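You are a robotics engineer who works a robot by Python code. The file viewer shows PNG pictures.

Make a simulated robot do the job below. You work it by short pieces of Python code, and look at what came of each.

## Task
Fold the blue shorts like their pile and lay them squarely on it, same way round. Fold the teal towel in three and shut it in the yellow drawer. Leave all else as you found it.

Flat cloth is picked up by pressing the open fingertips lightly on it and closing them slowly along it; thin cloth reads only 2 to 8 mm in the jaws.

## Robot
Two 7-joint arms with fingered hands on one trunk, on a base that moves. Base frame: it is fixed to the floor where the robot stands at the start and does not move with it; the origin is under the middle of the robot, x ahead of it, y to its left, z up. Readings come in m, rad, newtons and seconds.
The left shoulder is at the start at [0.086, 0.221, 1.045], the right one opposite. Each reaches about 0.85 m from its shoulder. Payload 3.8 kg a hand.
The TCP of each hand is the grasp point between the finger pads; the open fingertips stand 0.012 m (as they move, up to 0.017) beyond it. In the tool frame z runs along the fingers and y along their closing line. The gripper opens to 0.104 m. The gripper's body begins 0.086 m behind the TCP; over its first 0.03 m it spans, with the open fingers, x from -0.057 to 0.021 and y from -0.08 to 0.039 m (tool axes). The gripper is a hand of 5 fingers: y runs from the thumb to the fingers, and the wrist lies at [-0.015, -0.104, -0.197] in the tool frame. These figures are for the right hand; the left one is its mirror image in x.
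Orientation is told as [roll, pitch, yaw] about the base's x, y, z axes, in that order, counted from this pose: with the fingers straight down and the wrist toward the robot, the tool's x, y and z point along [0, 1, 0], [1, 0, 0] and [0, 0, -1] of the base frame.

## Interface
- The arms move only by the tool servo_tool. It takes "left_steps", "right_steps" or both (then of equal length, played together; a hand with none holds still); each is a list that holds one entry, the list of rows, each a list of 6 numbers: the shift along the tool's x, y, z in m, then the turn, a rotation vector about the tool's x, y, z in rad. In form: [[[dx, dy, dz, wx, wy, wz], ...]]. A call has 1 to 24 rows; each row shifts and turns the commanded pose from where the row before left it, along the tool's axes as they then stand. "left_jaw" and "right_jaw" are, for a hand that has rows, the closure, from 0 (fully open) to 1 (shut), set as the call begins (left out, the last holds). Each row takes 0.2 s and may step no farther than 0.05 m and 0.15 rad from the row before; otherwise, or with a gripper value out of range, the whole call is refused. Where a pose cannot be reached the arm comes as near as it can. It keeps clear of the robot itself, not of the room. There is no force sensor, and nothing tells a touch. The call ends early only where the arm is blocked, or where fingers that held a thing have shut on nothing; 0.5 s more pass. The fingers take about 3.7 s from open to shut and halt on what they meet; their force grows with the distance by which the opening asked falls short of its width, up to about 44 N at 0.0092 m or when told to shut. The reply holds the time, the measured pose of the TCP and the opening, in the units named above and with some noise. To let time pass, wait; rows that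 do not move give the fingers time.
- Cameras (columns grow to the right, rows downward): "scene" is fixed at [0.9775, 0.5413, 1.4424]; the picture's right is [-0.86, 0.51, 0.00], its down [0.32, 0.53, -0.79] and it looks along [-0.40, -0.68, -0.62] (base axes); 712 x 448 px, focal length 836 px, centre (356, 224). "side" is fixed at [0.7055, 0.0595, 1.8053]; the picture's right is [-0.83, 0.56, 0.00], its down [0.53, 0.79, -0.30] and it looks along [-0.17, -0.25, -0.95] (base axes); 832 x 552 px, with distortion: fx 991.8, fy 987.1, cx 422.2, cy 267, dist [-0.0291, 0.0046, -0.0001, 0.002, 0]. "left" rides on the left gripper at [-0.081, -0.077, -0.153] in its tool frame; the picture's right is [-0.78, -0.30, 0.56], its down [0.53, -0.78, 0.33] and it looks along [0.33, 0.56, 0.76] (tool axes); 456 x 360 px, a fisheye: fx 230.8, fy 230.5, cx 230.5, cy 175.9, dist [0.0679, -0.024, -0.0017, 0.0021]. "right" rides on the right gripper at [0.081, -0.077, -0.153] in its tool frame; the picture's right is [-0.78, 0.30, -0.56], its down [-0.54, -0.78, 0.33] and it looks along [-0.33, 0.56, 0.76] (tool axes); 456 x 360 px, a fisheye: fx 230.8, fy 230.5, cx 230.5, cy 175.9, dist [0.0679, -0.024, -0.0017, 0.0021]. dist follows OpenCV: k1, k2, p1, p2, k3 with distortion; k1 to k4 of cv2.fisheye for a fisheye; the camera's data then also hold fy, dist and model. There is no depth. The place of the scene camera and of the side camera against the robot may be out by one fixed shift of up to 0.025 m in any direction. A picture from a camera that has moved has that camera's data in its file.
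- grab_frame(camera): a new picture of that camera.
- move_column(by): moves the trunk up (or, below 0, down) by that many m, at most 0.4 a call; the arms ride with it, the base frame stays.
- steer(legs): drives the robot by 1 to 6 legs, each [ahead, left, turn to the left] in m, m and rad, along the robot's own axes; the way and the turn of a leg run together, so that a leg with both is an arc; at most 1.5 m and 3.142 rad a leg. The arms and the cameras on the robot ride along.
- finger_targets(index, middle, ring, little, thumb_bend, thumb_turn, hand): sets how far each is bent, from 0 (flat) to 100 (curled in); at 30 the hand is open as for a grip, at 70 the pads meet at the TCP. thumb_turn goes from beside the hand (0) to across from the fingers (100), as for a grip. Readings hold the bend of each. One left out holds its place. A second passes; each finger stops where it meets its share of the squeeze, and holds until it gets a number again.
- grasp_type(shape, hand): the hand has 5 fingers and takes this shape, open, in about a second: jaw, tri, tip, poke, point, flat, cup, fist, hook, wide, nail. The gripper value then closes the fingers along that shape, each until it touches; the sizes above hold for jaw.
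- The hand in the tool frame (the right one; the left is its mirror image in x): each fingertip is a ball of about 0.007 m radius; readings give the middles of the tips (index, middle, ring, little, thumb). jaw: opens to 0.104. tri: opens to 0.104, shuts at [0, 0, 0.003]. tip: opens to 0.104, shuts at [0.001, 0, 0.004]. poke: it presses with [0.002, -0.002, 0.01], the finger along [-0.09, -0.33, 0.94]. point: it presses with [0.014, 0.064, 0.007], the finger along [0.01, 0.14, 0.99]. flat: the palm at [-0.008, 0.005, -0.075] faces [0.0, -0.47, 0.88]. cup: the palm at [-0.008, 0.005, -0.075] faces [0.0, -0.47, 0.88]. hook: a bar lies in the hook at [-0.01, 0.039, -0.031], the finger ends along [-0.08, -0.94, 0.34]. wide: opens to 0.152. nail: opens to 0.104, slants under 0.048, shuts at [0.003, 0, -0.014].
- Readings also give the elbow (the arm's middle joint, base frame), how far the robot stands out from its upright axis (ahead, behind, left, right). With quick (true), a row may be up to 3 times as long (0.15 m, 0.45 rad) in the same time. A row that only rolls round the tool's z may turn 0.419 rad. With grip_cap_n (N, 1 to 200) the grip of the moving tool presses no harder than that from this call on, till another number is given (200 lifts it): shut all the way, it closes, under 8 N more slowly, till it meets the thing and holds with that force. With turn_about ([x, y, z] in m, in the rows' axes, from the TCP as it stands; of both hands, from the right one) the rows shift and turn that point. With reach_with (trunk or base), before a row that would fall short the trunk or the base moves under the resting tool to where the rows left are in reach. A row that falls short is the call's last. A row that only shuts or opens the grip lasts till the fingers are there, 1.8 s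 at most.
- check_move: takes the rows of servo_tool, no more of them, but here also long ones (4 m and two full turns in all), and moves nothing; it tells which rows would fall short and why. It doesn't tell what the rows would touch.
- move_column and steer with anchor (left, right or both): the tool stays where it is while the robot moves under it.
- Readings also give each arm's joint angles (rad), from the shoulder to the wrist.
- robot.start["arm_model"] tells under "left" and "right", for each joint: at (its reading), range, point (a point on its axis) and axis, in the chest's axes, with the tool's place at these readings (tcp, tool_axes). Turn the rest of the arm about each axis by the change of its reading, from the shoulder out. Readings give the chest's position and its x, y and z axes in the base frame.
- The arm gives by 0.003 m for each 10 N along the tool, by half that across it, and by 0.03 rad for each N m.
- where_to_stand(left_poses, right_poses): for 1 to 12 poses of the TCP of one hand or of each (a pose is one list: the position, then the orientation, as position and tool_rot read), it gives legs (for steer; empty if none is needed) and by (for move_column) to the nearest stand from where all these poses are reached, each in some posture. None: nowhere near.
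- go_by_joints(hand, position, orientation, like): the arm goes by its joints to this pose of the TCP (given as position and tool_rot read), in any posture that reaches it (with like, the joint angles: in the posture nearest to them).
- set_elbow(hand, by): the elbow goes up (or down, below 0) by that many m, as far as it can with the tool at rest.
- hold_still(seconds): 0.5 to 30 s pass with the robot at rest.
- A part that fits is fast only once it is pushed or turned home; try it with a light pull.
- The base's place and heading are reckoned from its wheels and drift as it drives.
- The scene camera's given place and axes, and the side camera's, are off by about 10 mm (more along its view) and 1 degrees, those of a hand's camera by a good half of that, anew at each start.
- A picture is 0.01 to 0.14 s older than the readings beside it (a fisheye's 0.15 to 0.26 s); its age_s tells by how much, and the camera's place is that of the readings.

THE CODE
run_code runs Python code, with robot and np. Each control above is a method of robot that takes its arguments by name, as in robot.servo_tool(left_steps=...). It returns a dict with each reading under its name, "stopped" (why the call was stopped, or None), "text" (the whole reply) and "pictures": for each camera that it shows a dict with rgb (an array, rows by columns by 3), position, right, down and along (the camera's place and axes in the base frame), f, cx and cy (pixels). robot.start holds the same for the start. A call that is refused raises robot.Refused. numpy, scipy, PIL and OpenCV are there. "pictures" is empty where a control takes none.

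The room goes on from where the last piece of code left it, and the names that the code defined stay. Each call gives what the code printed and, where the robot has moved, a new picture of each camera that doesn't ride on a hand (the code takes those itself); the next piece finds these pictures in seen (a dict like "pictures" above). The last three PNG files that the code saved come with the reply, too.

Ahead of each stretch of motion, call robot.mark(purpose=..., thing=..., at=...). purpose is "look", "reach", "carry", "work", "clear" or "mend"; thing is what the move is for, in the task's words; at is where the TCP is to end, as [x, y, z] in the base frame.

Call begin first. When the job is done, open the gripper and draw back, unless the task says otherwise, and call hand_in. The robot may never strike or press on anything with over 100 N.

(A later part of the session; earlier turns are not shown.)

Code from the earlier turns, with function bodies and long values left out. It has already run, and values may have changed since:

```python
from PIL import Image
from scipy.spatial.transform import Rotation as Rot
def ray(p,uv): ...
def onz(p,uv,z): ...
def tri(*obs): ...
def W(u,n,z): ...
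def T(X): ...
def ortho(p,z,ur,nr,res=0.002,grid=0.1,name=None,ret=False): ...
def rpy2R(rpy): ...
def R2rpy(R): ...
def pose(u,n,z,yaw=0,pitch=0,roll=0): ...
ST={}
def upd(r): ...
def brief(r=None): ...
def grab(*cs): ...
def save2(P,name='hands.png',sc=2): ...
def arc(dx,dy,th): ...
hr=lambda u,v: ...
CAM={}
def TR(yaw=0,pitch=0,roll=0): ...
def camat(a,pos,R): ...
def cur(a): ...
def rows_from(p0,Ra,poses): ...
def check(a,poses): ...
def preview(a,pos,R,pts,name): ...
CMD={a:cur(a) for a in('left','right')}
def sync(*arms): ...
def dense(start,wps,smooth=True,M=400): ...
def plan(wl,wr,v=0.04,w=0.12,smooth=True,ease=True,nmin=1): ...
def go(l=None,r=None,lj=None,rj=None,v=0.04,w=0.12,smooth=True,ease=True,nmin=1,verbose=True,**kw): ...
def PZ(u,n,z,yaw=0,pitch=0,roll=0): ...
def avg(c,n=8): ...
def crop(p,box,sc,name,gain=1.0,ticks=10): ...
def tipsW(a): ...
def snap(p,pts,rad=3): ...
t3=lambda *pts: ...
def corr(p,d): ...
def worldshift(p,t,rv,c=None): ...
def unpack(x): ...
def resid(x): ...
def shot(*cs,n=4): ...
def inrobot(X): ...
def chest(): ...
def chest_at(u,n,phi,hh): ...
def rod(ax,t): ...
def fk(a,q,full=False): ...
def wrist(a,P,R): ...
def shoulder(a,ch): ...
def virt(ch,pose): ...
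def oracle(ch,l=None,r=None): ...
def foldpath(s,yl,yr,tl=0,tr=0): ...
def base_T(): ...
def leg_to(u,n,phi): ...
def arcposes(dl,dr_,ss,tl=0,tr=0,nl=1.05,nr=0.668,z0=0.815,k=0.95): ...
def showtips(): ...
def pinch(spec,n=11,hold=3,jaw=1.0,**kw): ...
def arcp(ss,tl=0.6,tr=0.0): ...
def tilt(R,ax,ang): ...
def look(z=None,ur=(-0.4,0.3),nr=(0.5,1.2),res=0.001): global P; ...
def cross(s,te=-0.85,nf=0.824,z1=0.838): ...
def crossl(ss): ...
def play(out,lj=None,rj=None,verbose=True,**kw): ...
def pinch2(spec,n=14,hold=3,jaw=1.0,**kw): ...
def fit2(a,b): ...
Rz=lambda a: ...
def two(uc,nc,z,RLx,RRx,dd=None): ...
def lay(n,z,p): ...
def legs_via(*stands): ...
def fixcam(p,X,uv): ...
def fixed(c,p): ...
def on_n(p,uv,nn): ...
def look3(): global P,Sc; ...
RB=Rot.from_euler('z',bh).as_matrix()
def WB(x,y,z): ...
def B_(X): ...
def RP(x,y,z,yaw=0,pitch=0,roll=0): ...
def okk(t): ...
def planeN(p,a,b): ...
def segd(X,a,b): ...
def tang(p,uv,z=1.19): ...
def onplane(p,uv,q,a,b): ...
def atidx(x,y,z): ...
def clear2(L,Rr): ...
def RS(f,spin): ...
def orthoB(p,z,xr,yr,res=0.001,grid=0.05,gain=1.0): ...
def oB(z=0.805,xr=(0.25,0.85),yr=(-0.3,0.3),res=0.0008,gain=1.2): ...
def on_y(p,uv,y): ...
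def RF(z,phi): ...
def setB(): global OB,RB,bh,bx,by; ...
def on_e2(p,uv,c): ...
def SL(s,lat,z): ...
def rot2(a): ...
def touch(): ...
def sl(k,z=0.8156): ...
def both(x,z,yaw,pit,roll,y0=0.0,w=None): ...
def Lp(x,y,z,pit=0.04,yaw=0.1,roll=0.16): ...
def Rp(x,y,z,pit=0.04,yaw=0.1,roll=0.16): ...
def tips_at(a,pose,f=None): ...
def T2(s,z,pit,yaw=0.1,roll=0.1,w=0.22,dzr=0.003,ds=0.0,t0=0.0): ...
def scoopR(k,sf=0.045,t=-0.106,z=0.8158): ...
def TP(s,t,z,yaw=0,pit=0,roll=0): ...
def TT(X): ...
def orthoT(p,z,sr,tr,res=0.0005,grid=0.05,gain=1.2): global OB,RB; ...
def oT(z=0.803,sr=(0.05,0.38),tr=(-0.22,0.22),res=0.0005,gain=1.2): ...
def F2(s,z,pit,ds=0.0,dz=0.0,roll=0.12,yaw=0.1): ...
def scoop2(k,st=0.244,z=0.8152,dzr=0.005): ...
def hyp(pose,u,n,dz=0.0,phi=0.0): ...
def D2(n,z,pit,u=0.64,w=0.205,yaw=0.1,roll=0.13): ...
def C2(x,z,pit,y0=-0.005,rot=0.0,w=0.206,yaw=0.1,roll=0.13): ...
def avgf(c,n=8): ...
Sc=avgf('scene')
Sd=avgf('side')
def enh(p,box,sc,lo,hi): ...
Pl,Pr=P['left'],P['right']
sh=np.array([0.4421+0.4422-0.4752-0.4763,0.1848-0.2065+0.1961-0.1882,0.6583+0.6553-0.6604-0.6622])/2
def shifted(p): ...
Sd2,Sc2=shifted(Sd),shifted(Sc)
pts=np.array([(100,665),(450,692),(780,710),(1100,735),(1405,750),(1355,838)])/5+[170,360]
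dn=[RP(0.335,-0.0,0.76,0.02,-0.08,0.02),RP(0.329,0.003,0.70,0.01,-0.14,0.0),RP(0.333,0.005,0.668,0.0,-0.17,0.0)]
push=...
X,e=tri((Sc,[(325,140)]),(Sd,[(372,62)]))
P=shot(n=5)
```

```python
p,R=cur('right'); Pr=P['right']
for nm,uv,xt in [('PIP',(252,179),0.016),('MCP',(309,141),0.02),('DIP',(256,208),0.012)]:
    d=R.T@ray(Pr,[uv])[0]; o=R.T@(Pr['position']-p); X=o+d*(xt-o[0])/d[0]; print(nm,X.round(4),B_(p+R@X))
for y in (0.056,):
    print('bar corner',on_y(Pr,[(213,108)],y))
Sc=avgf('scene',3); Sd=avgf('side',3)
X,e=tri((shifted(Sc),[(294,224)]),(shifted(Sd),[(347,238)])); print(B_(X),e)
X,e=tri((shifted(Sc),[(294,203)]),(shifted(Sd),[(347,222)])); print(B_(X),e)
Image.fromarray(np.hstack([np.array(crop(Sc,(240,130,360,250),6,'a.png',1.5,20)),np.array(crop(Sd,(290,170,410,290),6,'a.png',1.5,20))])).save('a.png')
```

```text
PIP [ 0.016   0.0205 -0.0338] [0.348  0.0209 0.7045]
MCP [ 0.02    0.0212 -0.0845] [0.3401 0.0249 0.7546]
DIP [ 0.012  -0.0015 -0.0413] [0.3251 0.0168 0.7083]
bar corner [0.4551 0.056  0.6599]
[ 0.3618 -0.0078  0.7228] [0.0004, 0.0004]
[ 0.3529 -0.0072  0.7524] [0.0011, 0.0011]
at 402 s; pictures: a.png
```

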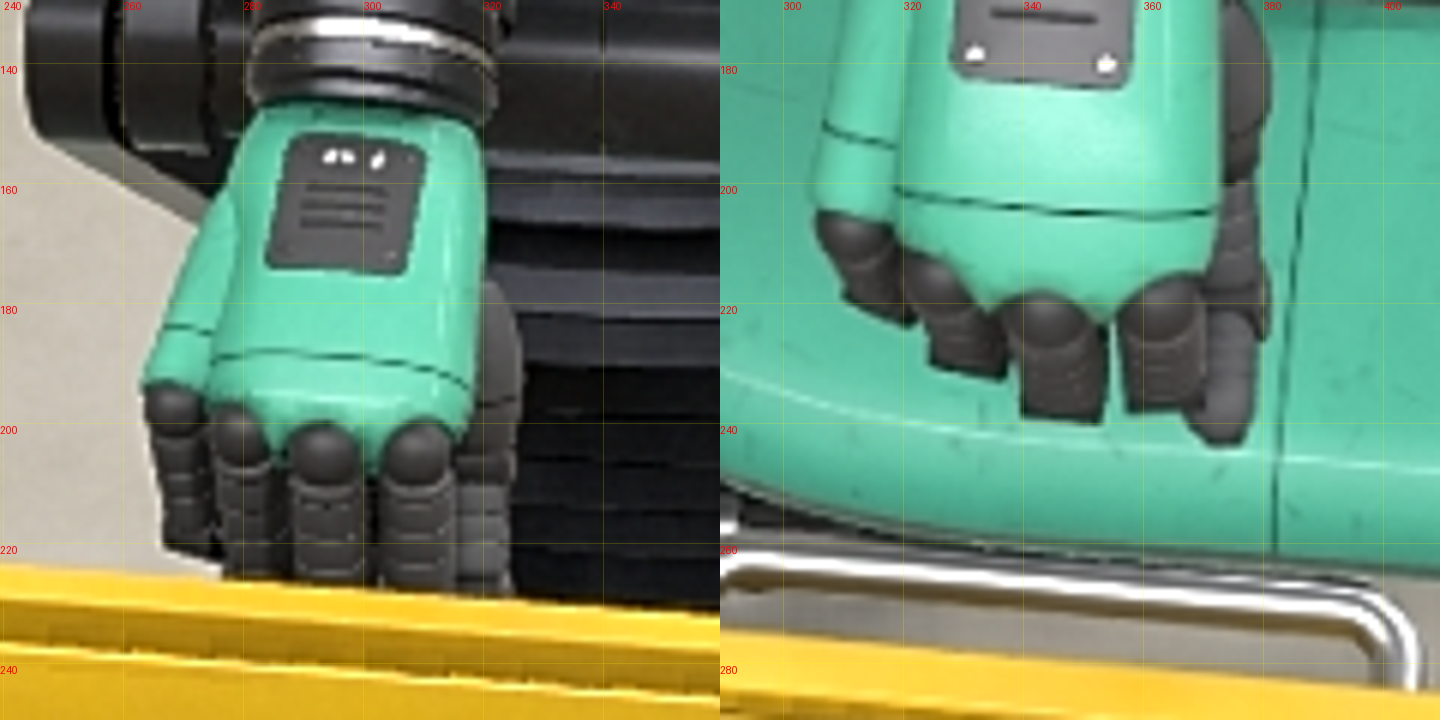

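```python
push=[RP(0.352,0.003,0.659,0.0,-0.18,0.0),RP(0.38,0.002,0.659,0.0,-0.19,0.0),RP(0.55,-0.003,0.659,0.0,-0.22,0.0),RP(0.648,-0.005,0.659,0.0,-0.24,0.0)]
print(oracle(None,r=push+[RP(0.69,-0.005,0.659,0.0,-0.24,0.0),RP(0.705,-0.005,0.659,0.0,-0.24,0.0),RP(0.72,-0.005,0.659,0.0,-0.24,0.0)])[:500])
xs=np.r_[np.arange(0.340,0.372,0.007),np.arange(0.378,0.640,0.0155),0.643,0.648]
def pp(x):
    return RP(x,np.interp(x,[0.333,0.65],[0.005,-0.005]),np.interp(x,[0.333,0.352],[0.668,0.659]),0.0,np.interp(x,[0.333,0.65],[-0.17,-0.24]),0.0)
print(len(xs))
robot.mark(purpose='work',thing='yellow drawer',at=[float(v) for v in pp(0.68)[0]])
r=play({'right':[pp(x) for x in xs]})
print(B_(cur('right')[0]),ST['right_bend'])
P=shot(n=5); save2(P)
```

```text
right hand would fall short: row 7 (row 7: the arm is stretched; short by 0.008 m and 0.0 rad; the last pose is in reach with the trunk moved by -0.1 m; with reach_with the robot looks for a place from which the rows are in reach)
24
t 406.9 stopped None base [0.3311, -0.6035, 0.884] baseT [ 0.6393 -0.2553] chest [ 0.6394 -0.2374  1.1381]
  left [0.3681 0.1728 0.8801] rpy [-0.1    -0.101  -0.0968] w 0.0675 elbow [ 0.1262 -0.194   1.159 ] q [0.752, 1.717, -0.888, 2.414, 0.848, -0.703, 1.033]
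  right [0.6414 0.3904 0.659 ] rpy [ 0.     -0.248   0.0052] w 0.0 elbow [0.8723 0.0655 1.0019] q [1.302, 0.134, -1.92, 0.998, 0.265, -0.801, 1.733]
  err right [-0.0014 -0.0022  0.    ] [ 0.0065 -0.0053  0.003 ]
[ 0.6458 -0.0036  0.659 ] [100.0, 100.0, 100.0, 100.0, 86.0, 85.0]
at 407 s; pictures: scene, side, hands.png
```

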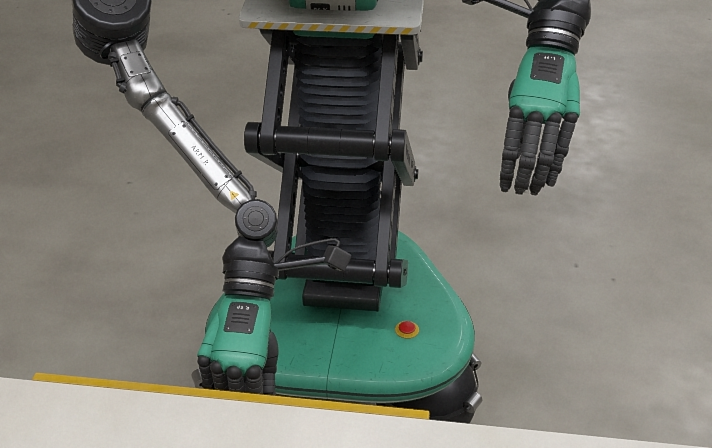

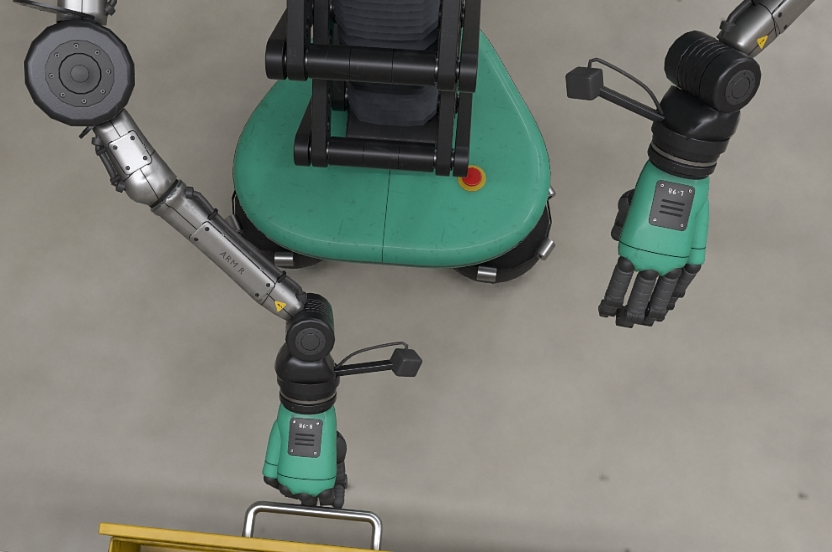

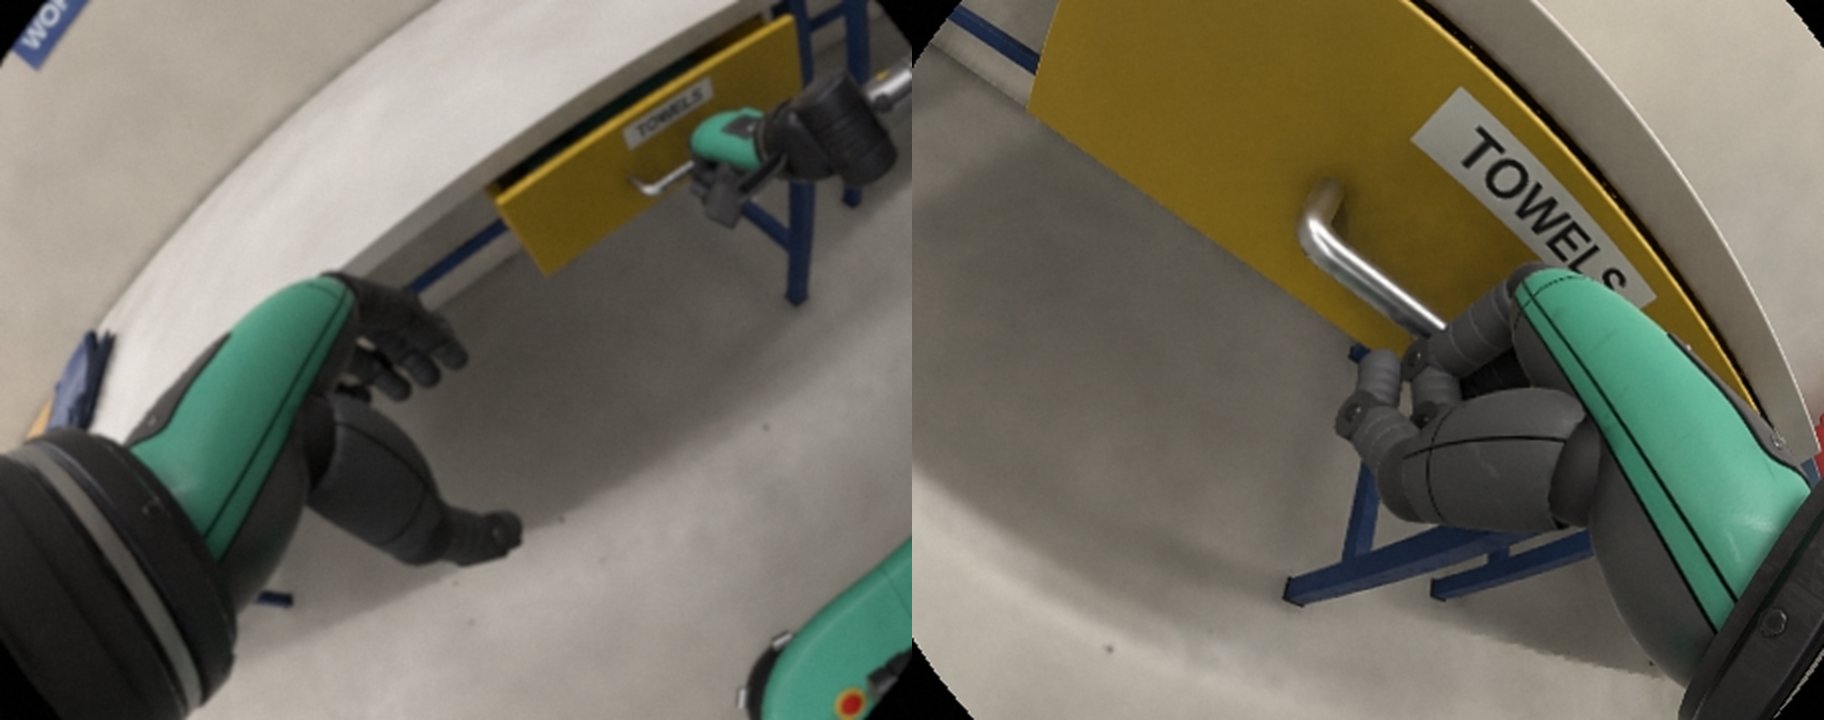

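```python
P=shot(n=8)
crop(P['left'],(225,70,305,150),12,'a.png',1.6,10)
crop(P['left'],(355,0,435,60),12,'b.png',1.6,10)
print(on_y(P['left'],[(274,139)],0.2),on_y(P['left'],[(248.5,101)],0.2),on_y(P['left'],[(243,94)],0.19))
Sd=avgf('side',3); print(B_(onz(shifted(Sd),[(100,524),(148,264)],0.765)))
```

```text
[0.5382 0.2    0.8134] [0.5494 0.2    0.879 ] [0.7262 0.19   0.7734]
[[ 0.7041 -0.2202  0.765 ]
 [ 0.4244 -0.2174  0.765 ]]
at 407 s; pictures: a.png, b.png
```

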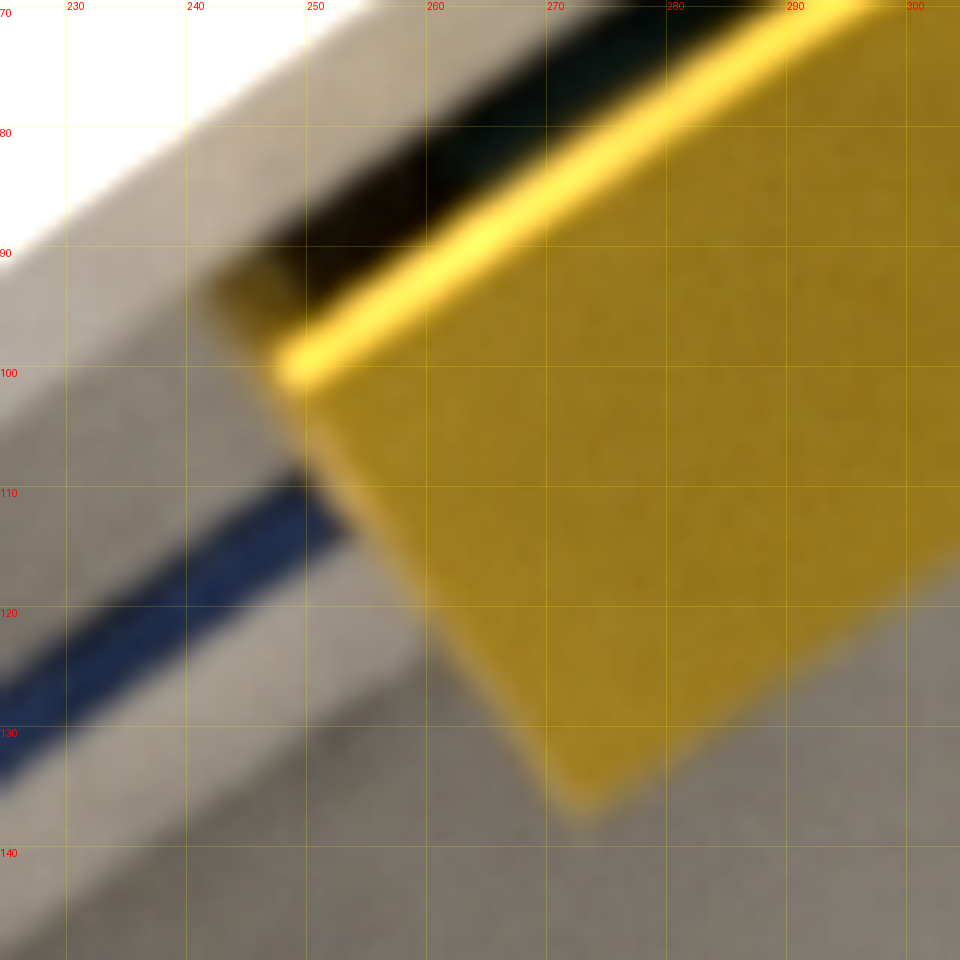

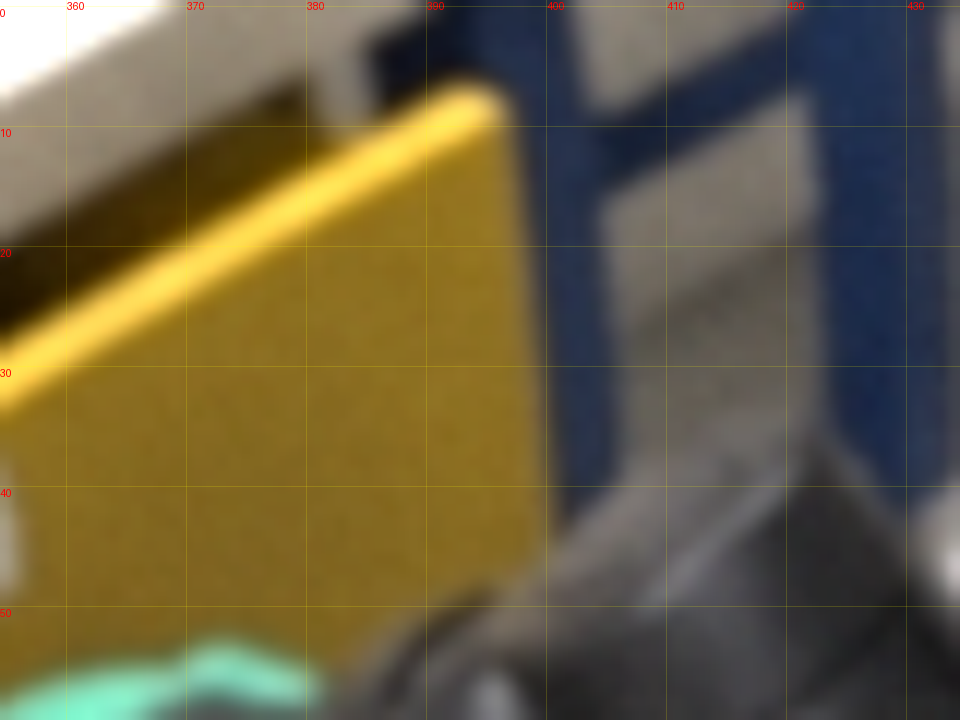

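```python
x=0.648; log=[]
def step_to(xs):
    r=play({'right':[pp(v) for v in xs]},verbose=False)
    e=B_(cur('right')[0])-B_(CMD['right'][0]); rv=RB.T@Rot.from_matrix(cur('right')[1]@CMD['right'][1].T).as_rotvec()
    print(round(xs[-1],4),'err',e.round(4),'rot',rv.round(3),r['stopped'],ST['right_bend']); return e,r
e,r=step_to([0.654,0.661,0.668,0.674,0.678]); x=0.678
while e[0]>-0.0048 and x<0.706 and not r['stopped']:
    x+=0.005; e,r=step_to([x])
P=shot(n=8); save2(P)
crop(P['left'],(225,70,305,150),9,'a.png',1.6,10)
crop(P['left'],(355,0,435,60),9,'b.png',1.6,10)
```

```text
0.678 err [-0.0023  0.0013  0.0001] rot [ 0.    -0.01   0.003] None [100.0, 100.0, 100.0, 100.0, 86.0, 85.0]
0.683 err [-0.0023  0.0009  0.0002] rot [-0.002 -0.008  0.003] None [100.0, 100.0, 100.0, 100.0, 86.0, 85.0]
0.688 err [-0.0028  0.0004  0.0005] rot [ 0.002 -0.013 -0.002] None [100.0, 100.0, 100.0, 100.0, 86.0, 85.0]
0.693 err [-0.0059  0.001   0.0002] rot [ 0.007 -0.027 -0.006] None [100.0, 100.0, 100.0, 100.0, 86.0, 85.0]
at 410 s; pictures: scene, side, hands.png, a.png, b.png
```

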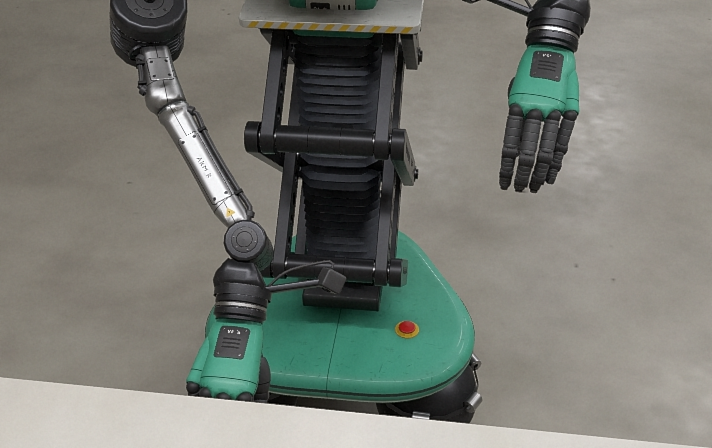

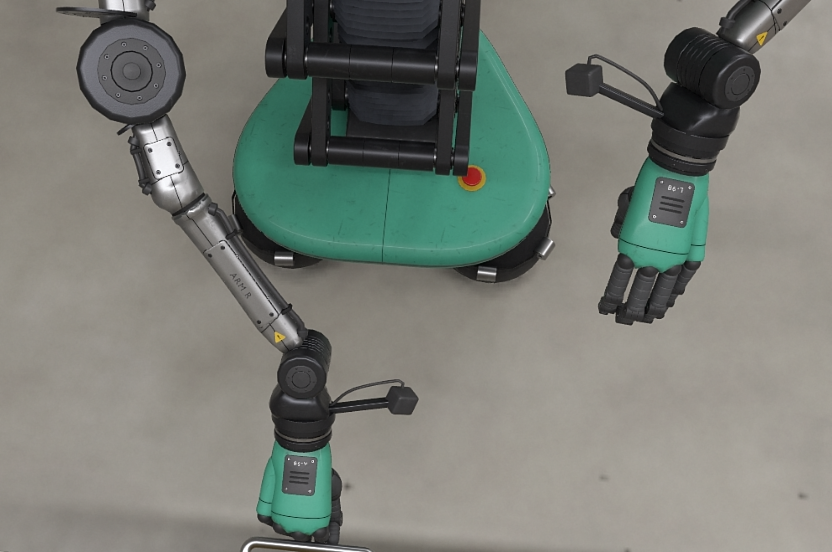

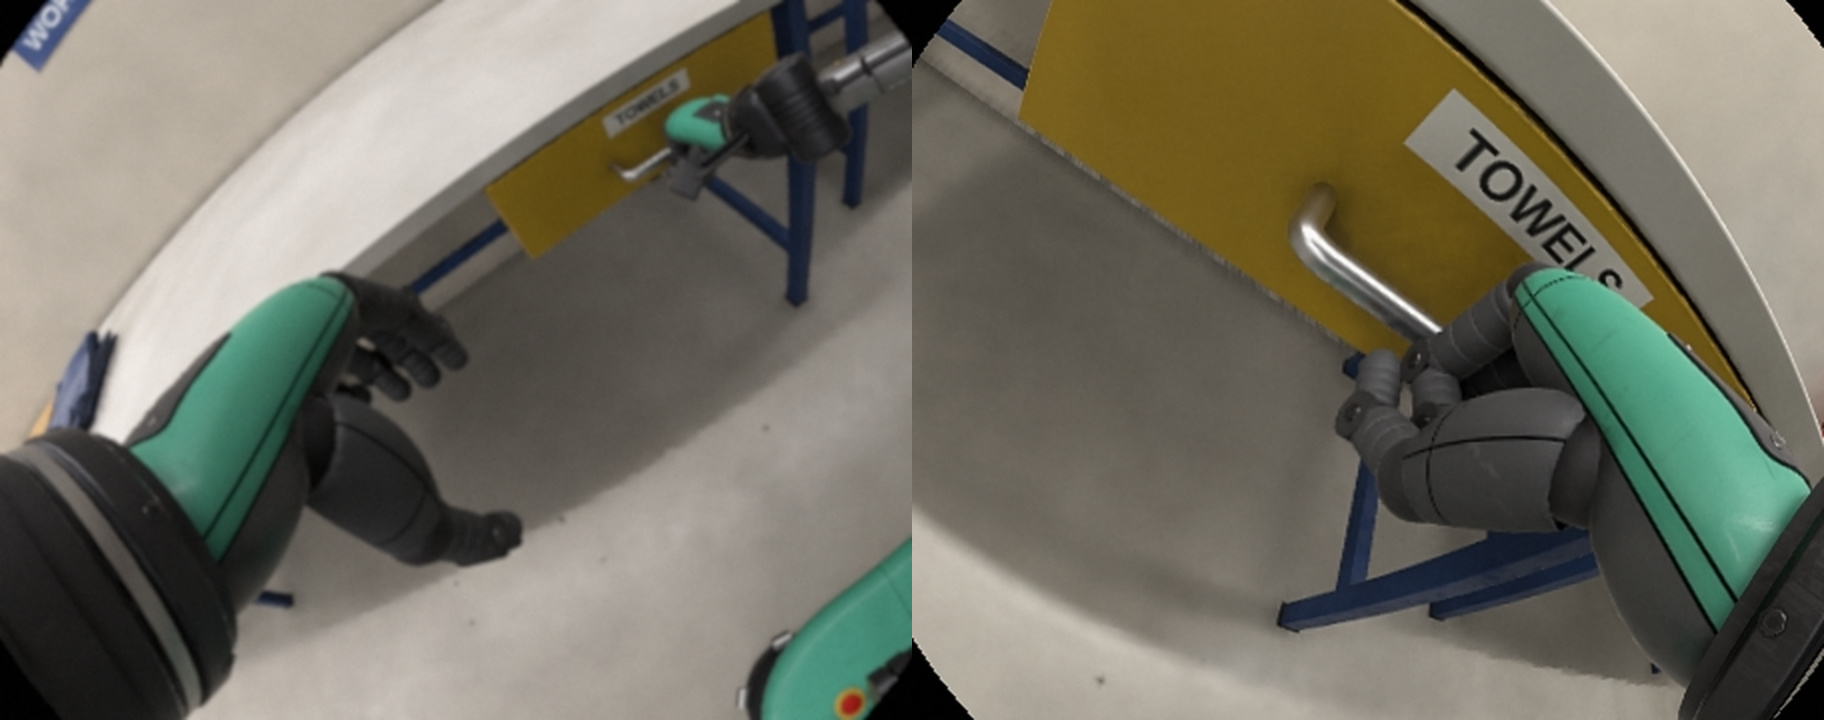

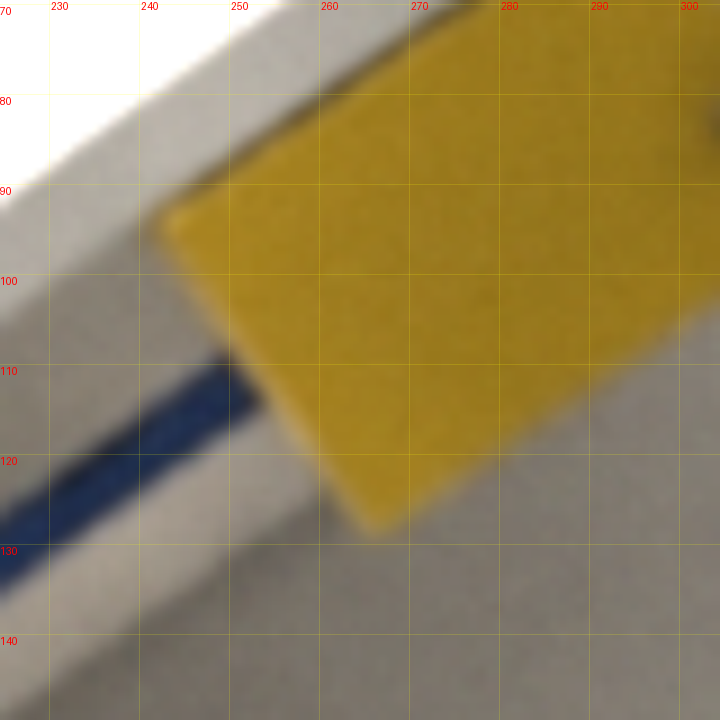

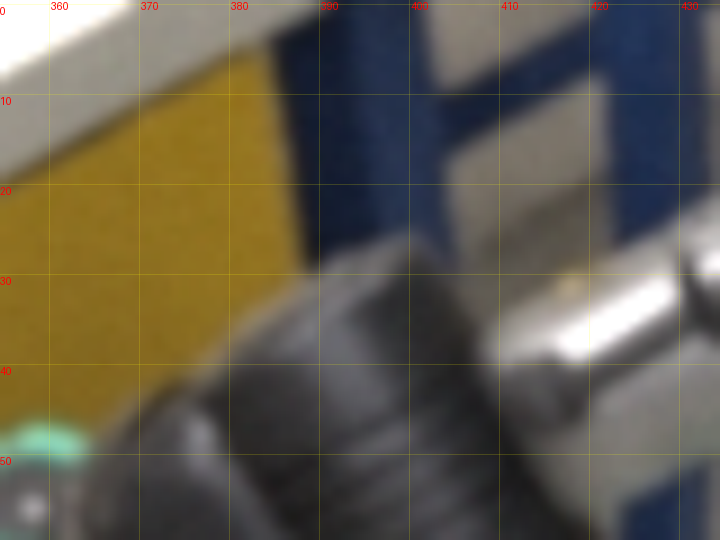

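```python
WR=[RP(0.63,-0.008,0.664,0.0,-0.24,0.0),RP(0.48,-0.17,0.80,0.08,-0.15,0.08)]
print(okk(oracle(None,r=WR)))
robot.mark(purpose='clear',thing='yellow drawer',at=[float(v) for v in WR[-1][0]])
r=go(r=WR,v=0.03,w=0.08)
r=upd(robot.grasp_type(shape='jaw',hand='right'))
print(ST['right_gripper_width'],ST['right_bend'],ST['left_gripper_width'])
P=shot(n=8); save2(P)
crop(P['left'],(225,70,305,150),7,'a.png',1.6,10)
crop(P['left'],(0,140,90,240),8,'b.png',1.5,0)
```

```text
OK
t 413.3 stopped None base [0.3311, -0.6035, 0.884] baseT [ 0.6393 -0.2553] chest [ 0.6394 -0.2366  1.1382]
  left [0.3681 0.1735 0.8796] rpy [-0.1    -0.1    -0.0968] w 0.0675 elbow [ 0.1262 -0.194   1.159 ] q [0.752, 1.716, -0.89, 2.414, 0.848, -0.703, 1.033]
  right [0.8077 0.2249 0.8   ] rpy [ 0.08   -0.155   0.0812] w 0.096 elbow [ 1.114  -0.0502  1.1099] q [1.667, 1.133, -2.028, 2.22, 0.339, -0.895, 1.578]
  err right [-0.0005 -0.0002  0.    ] [ 0.0041 -0.0029 -0.001 ]
0.0949 [34.0, 37.0, 37.0, 43.0, 32.0, 96.0] 0.0675
at 414 s; pictures: scene, side, hands.png, a.png, b.png
```

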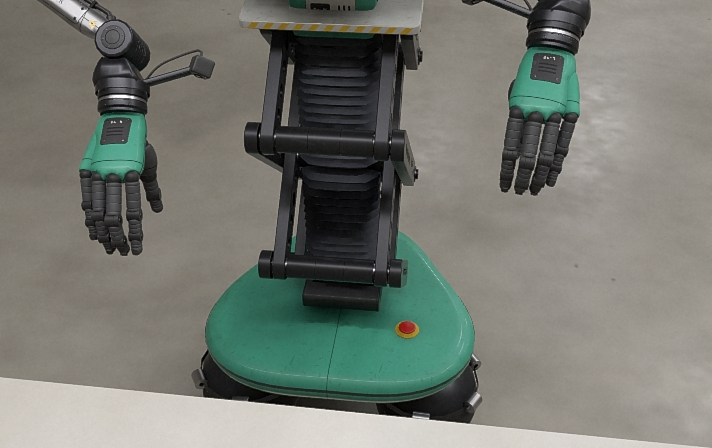

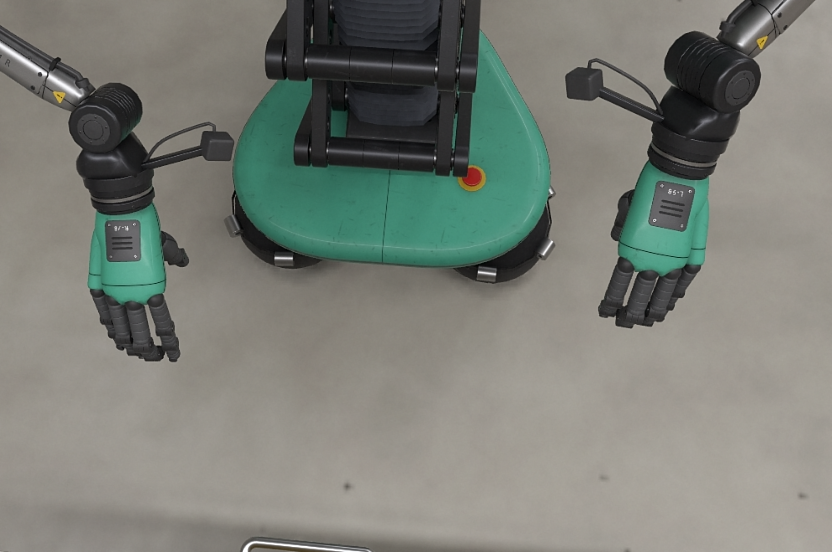

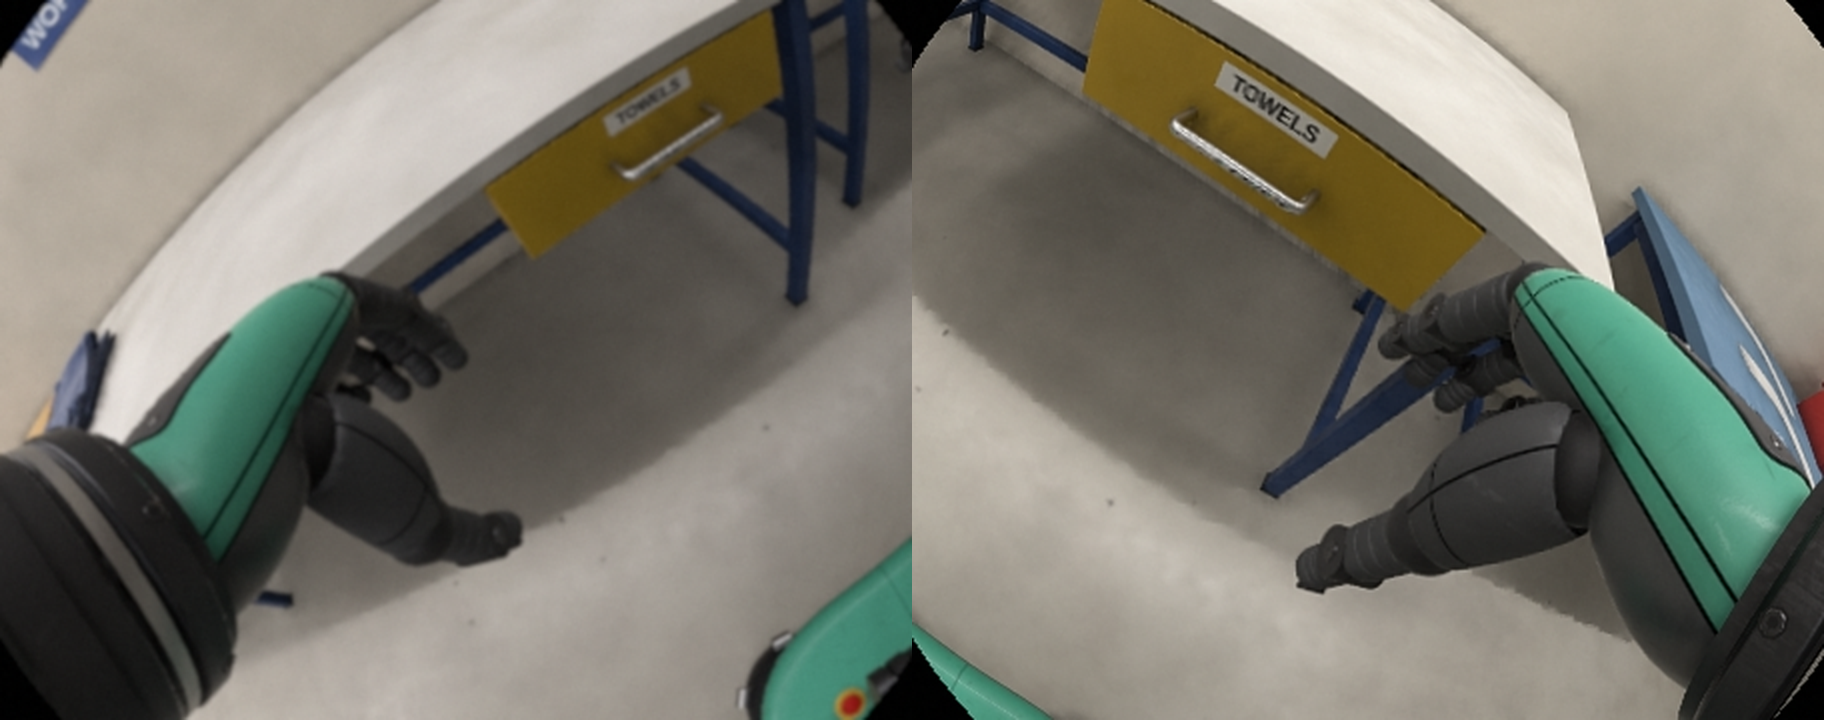

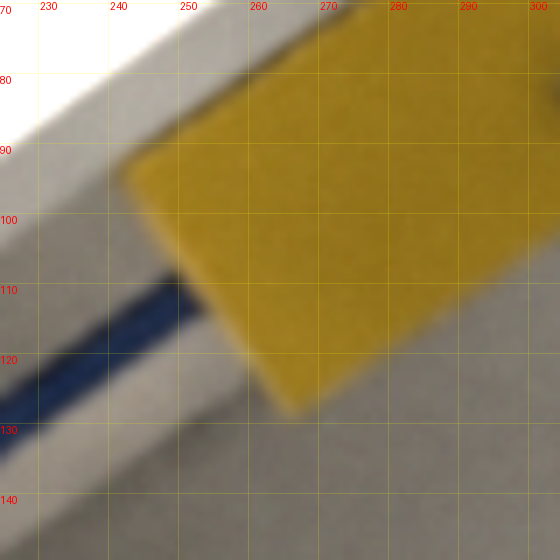

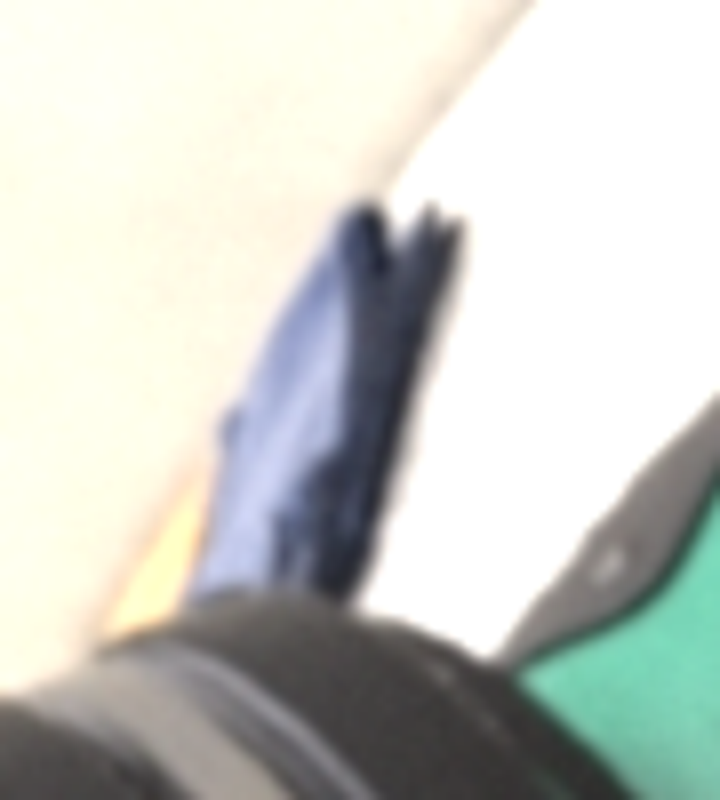

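Request:
hand_in()

```text
Handed in.
```

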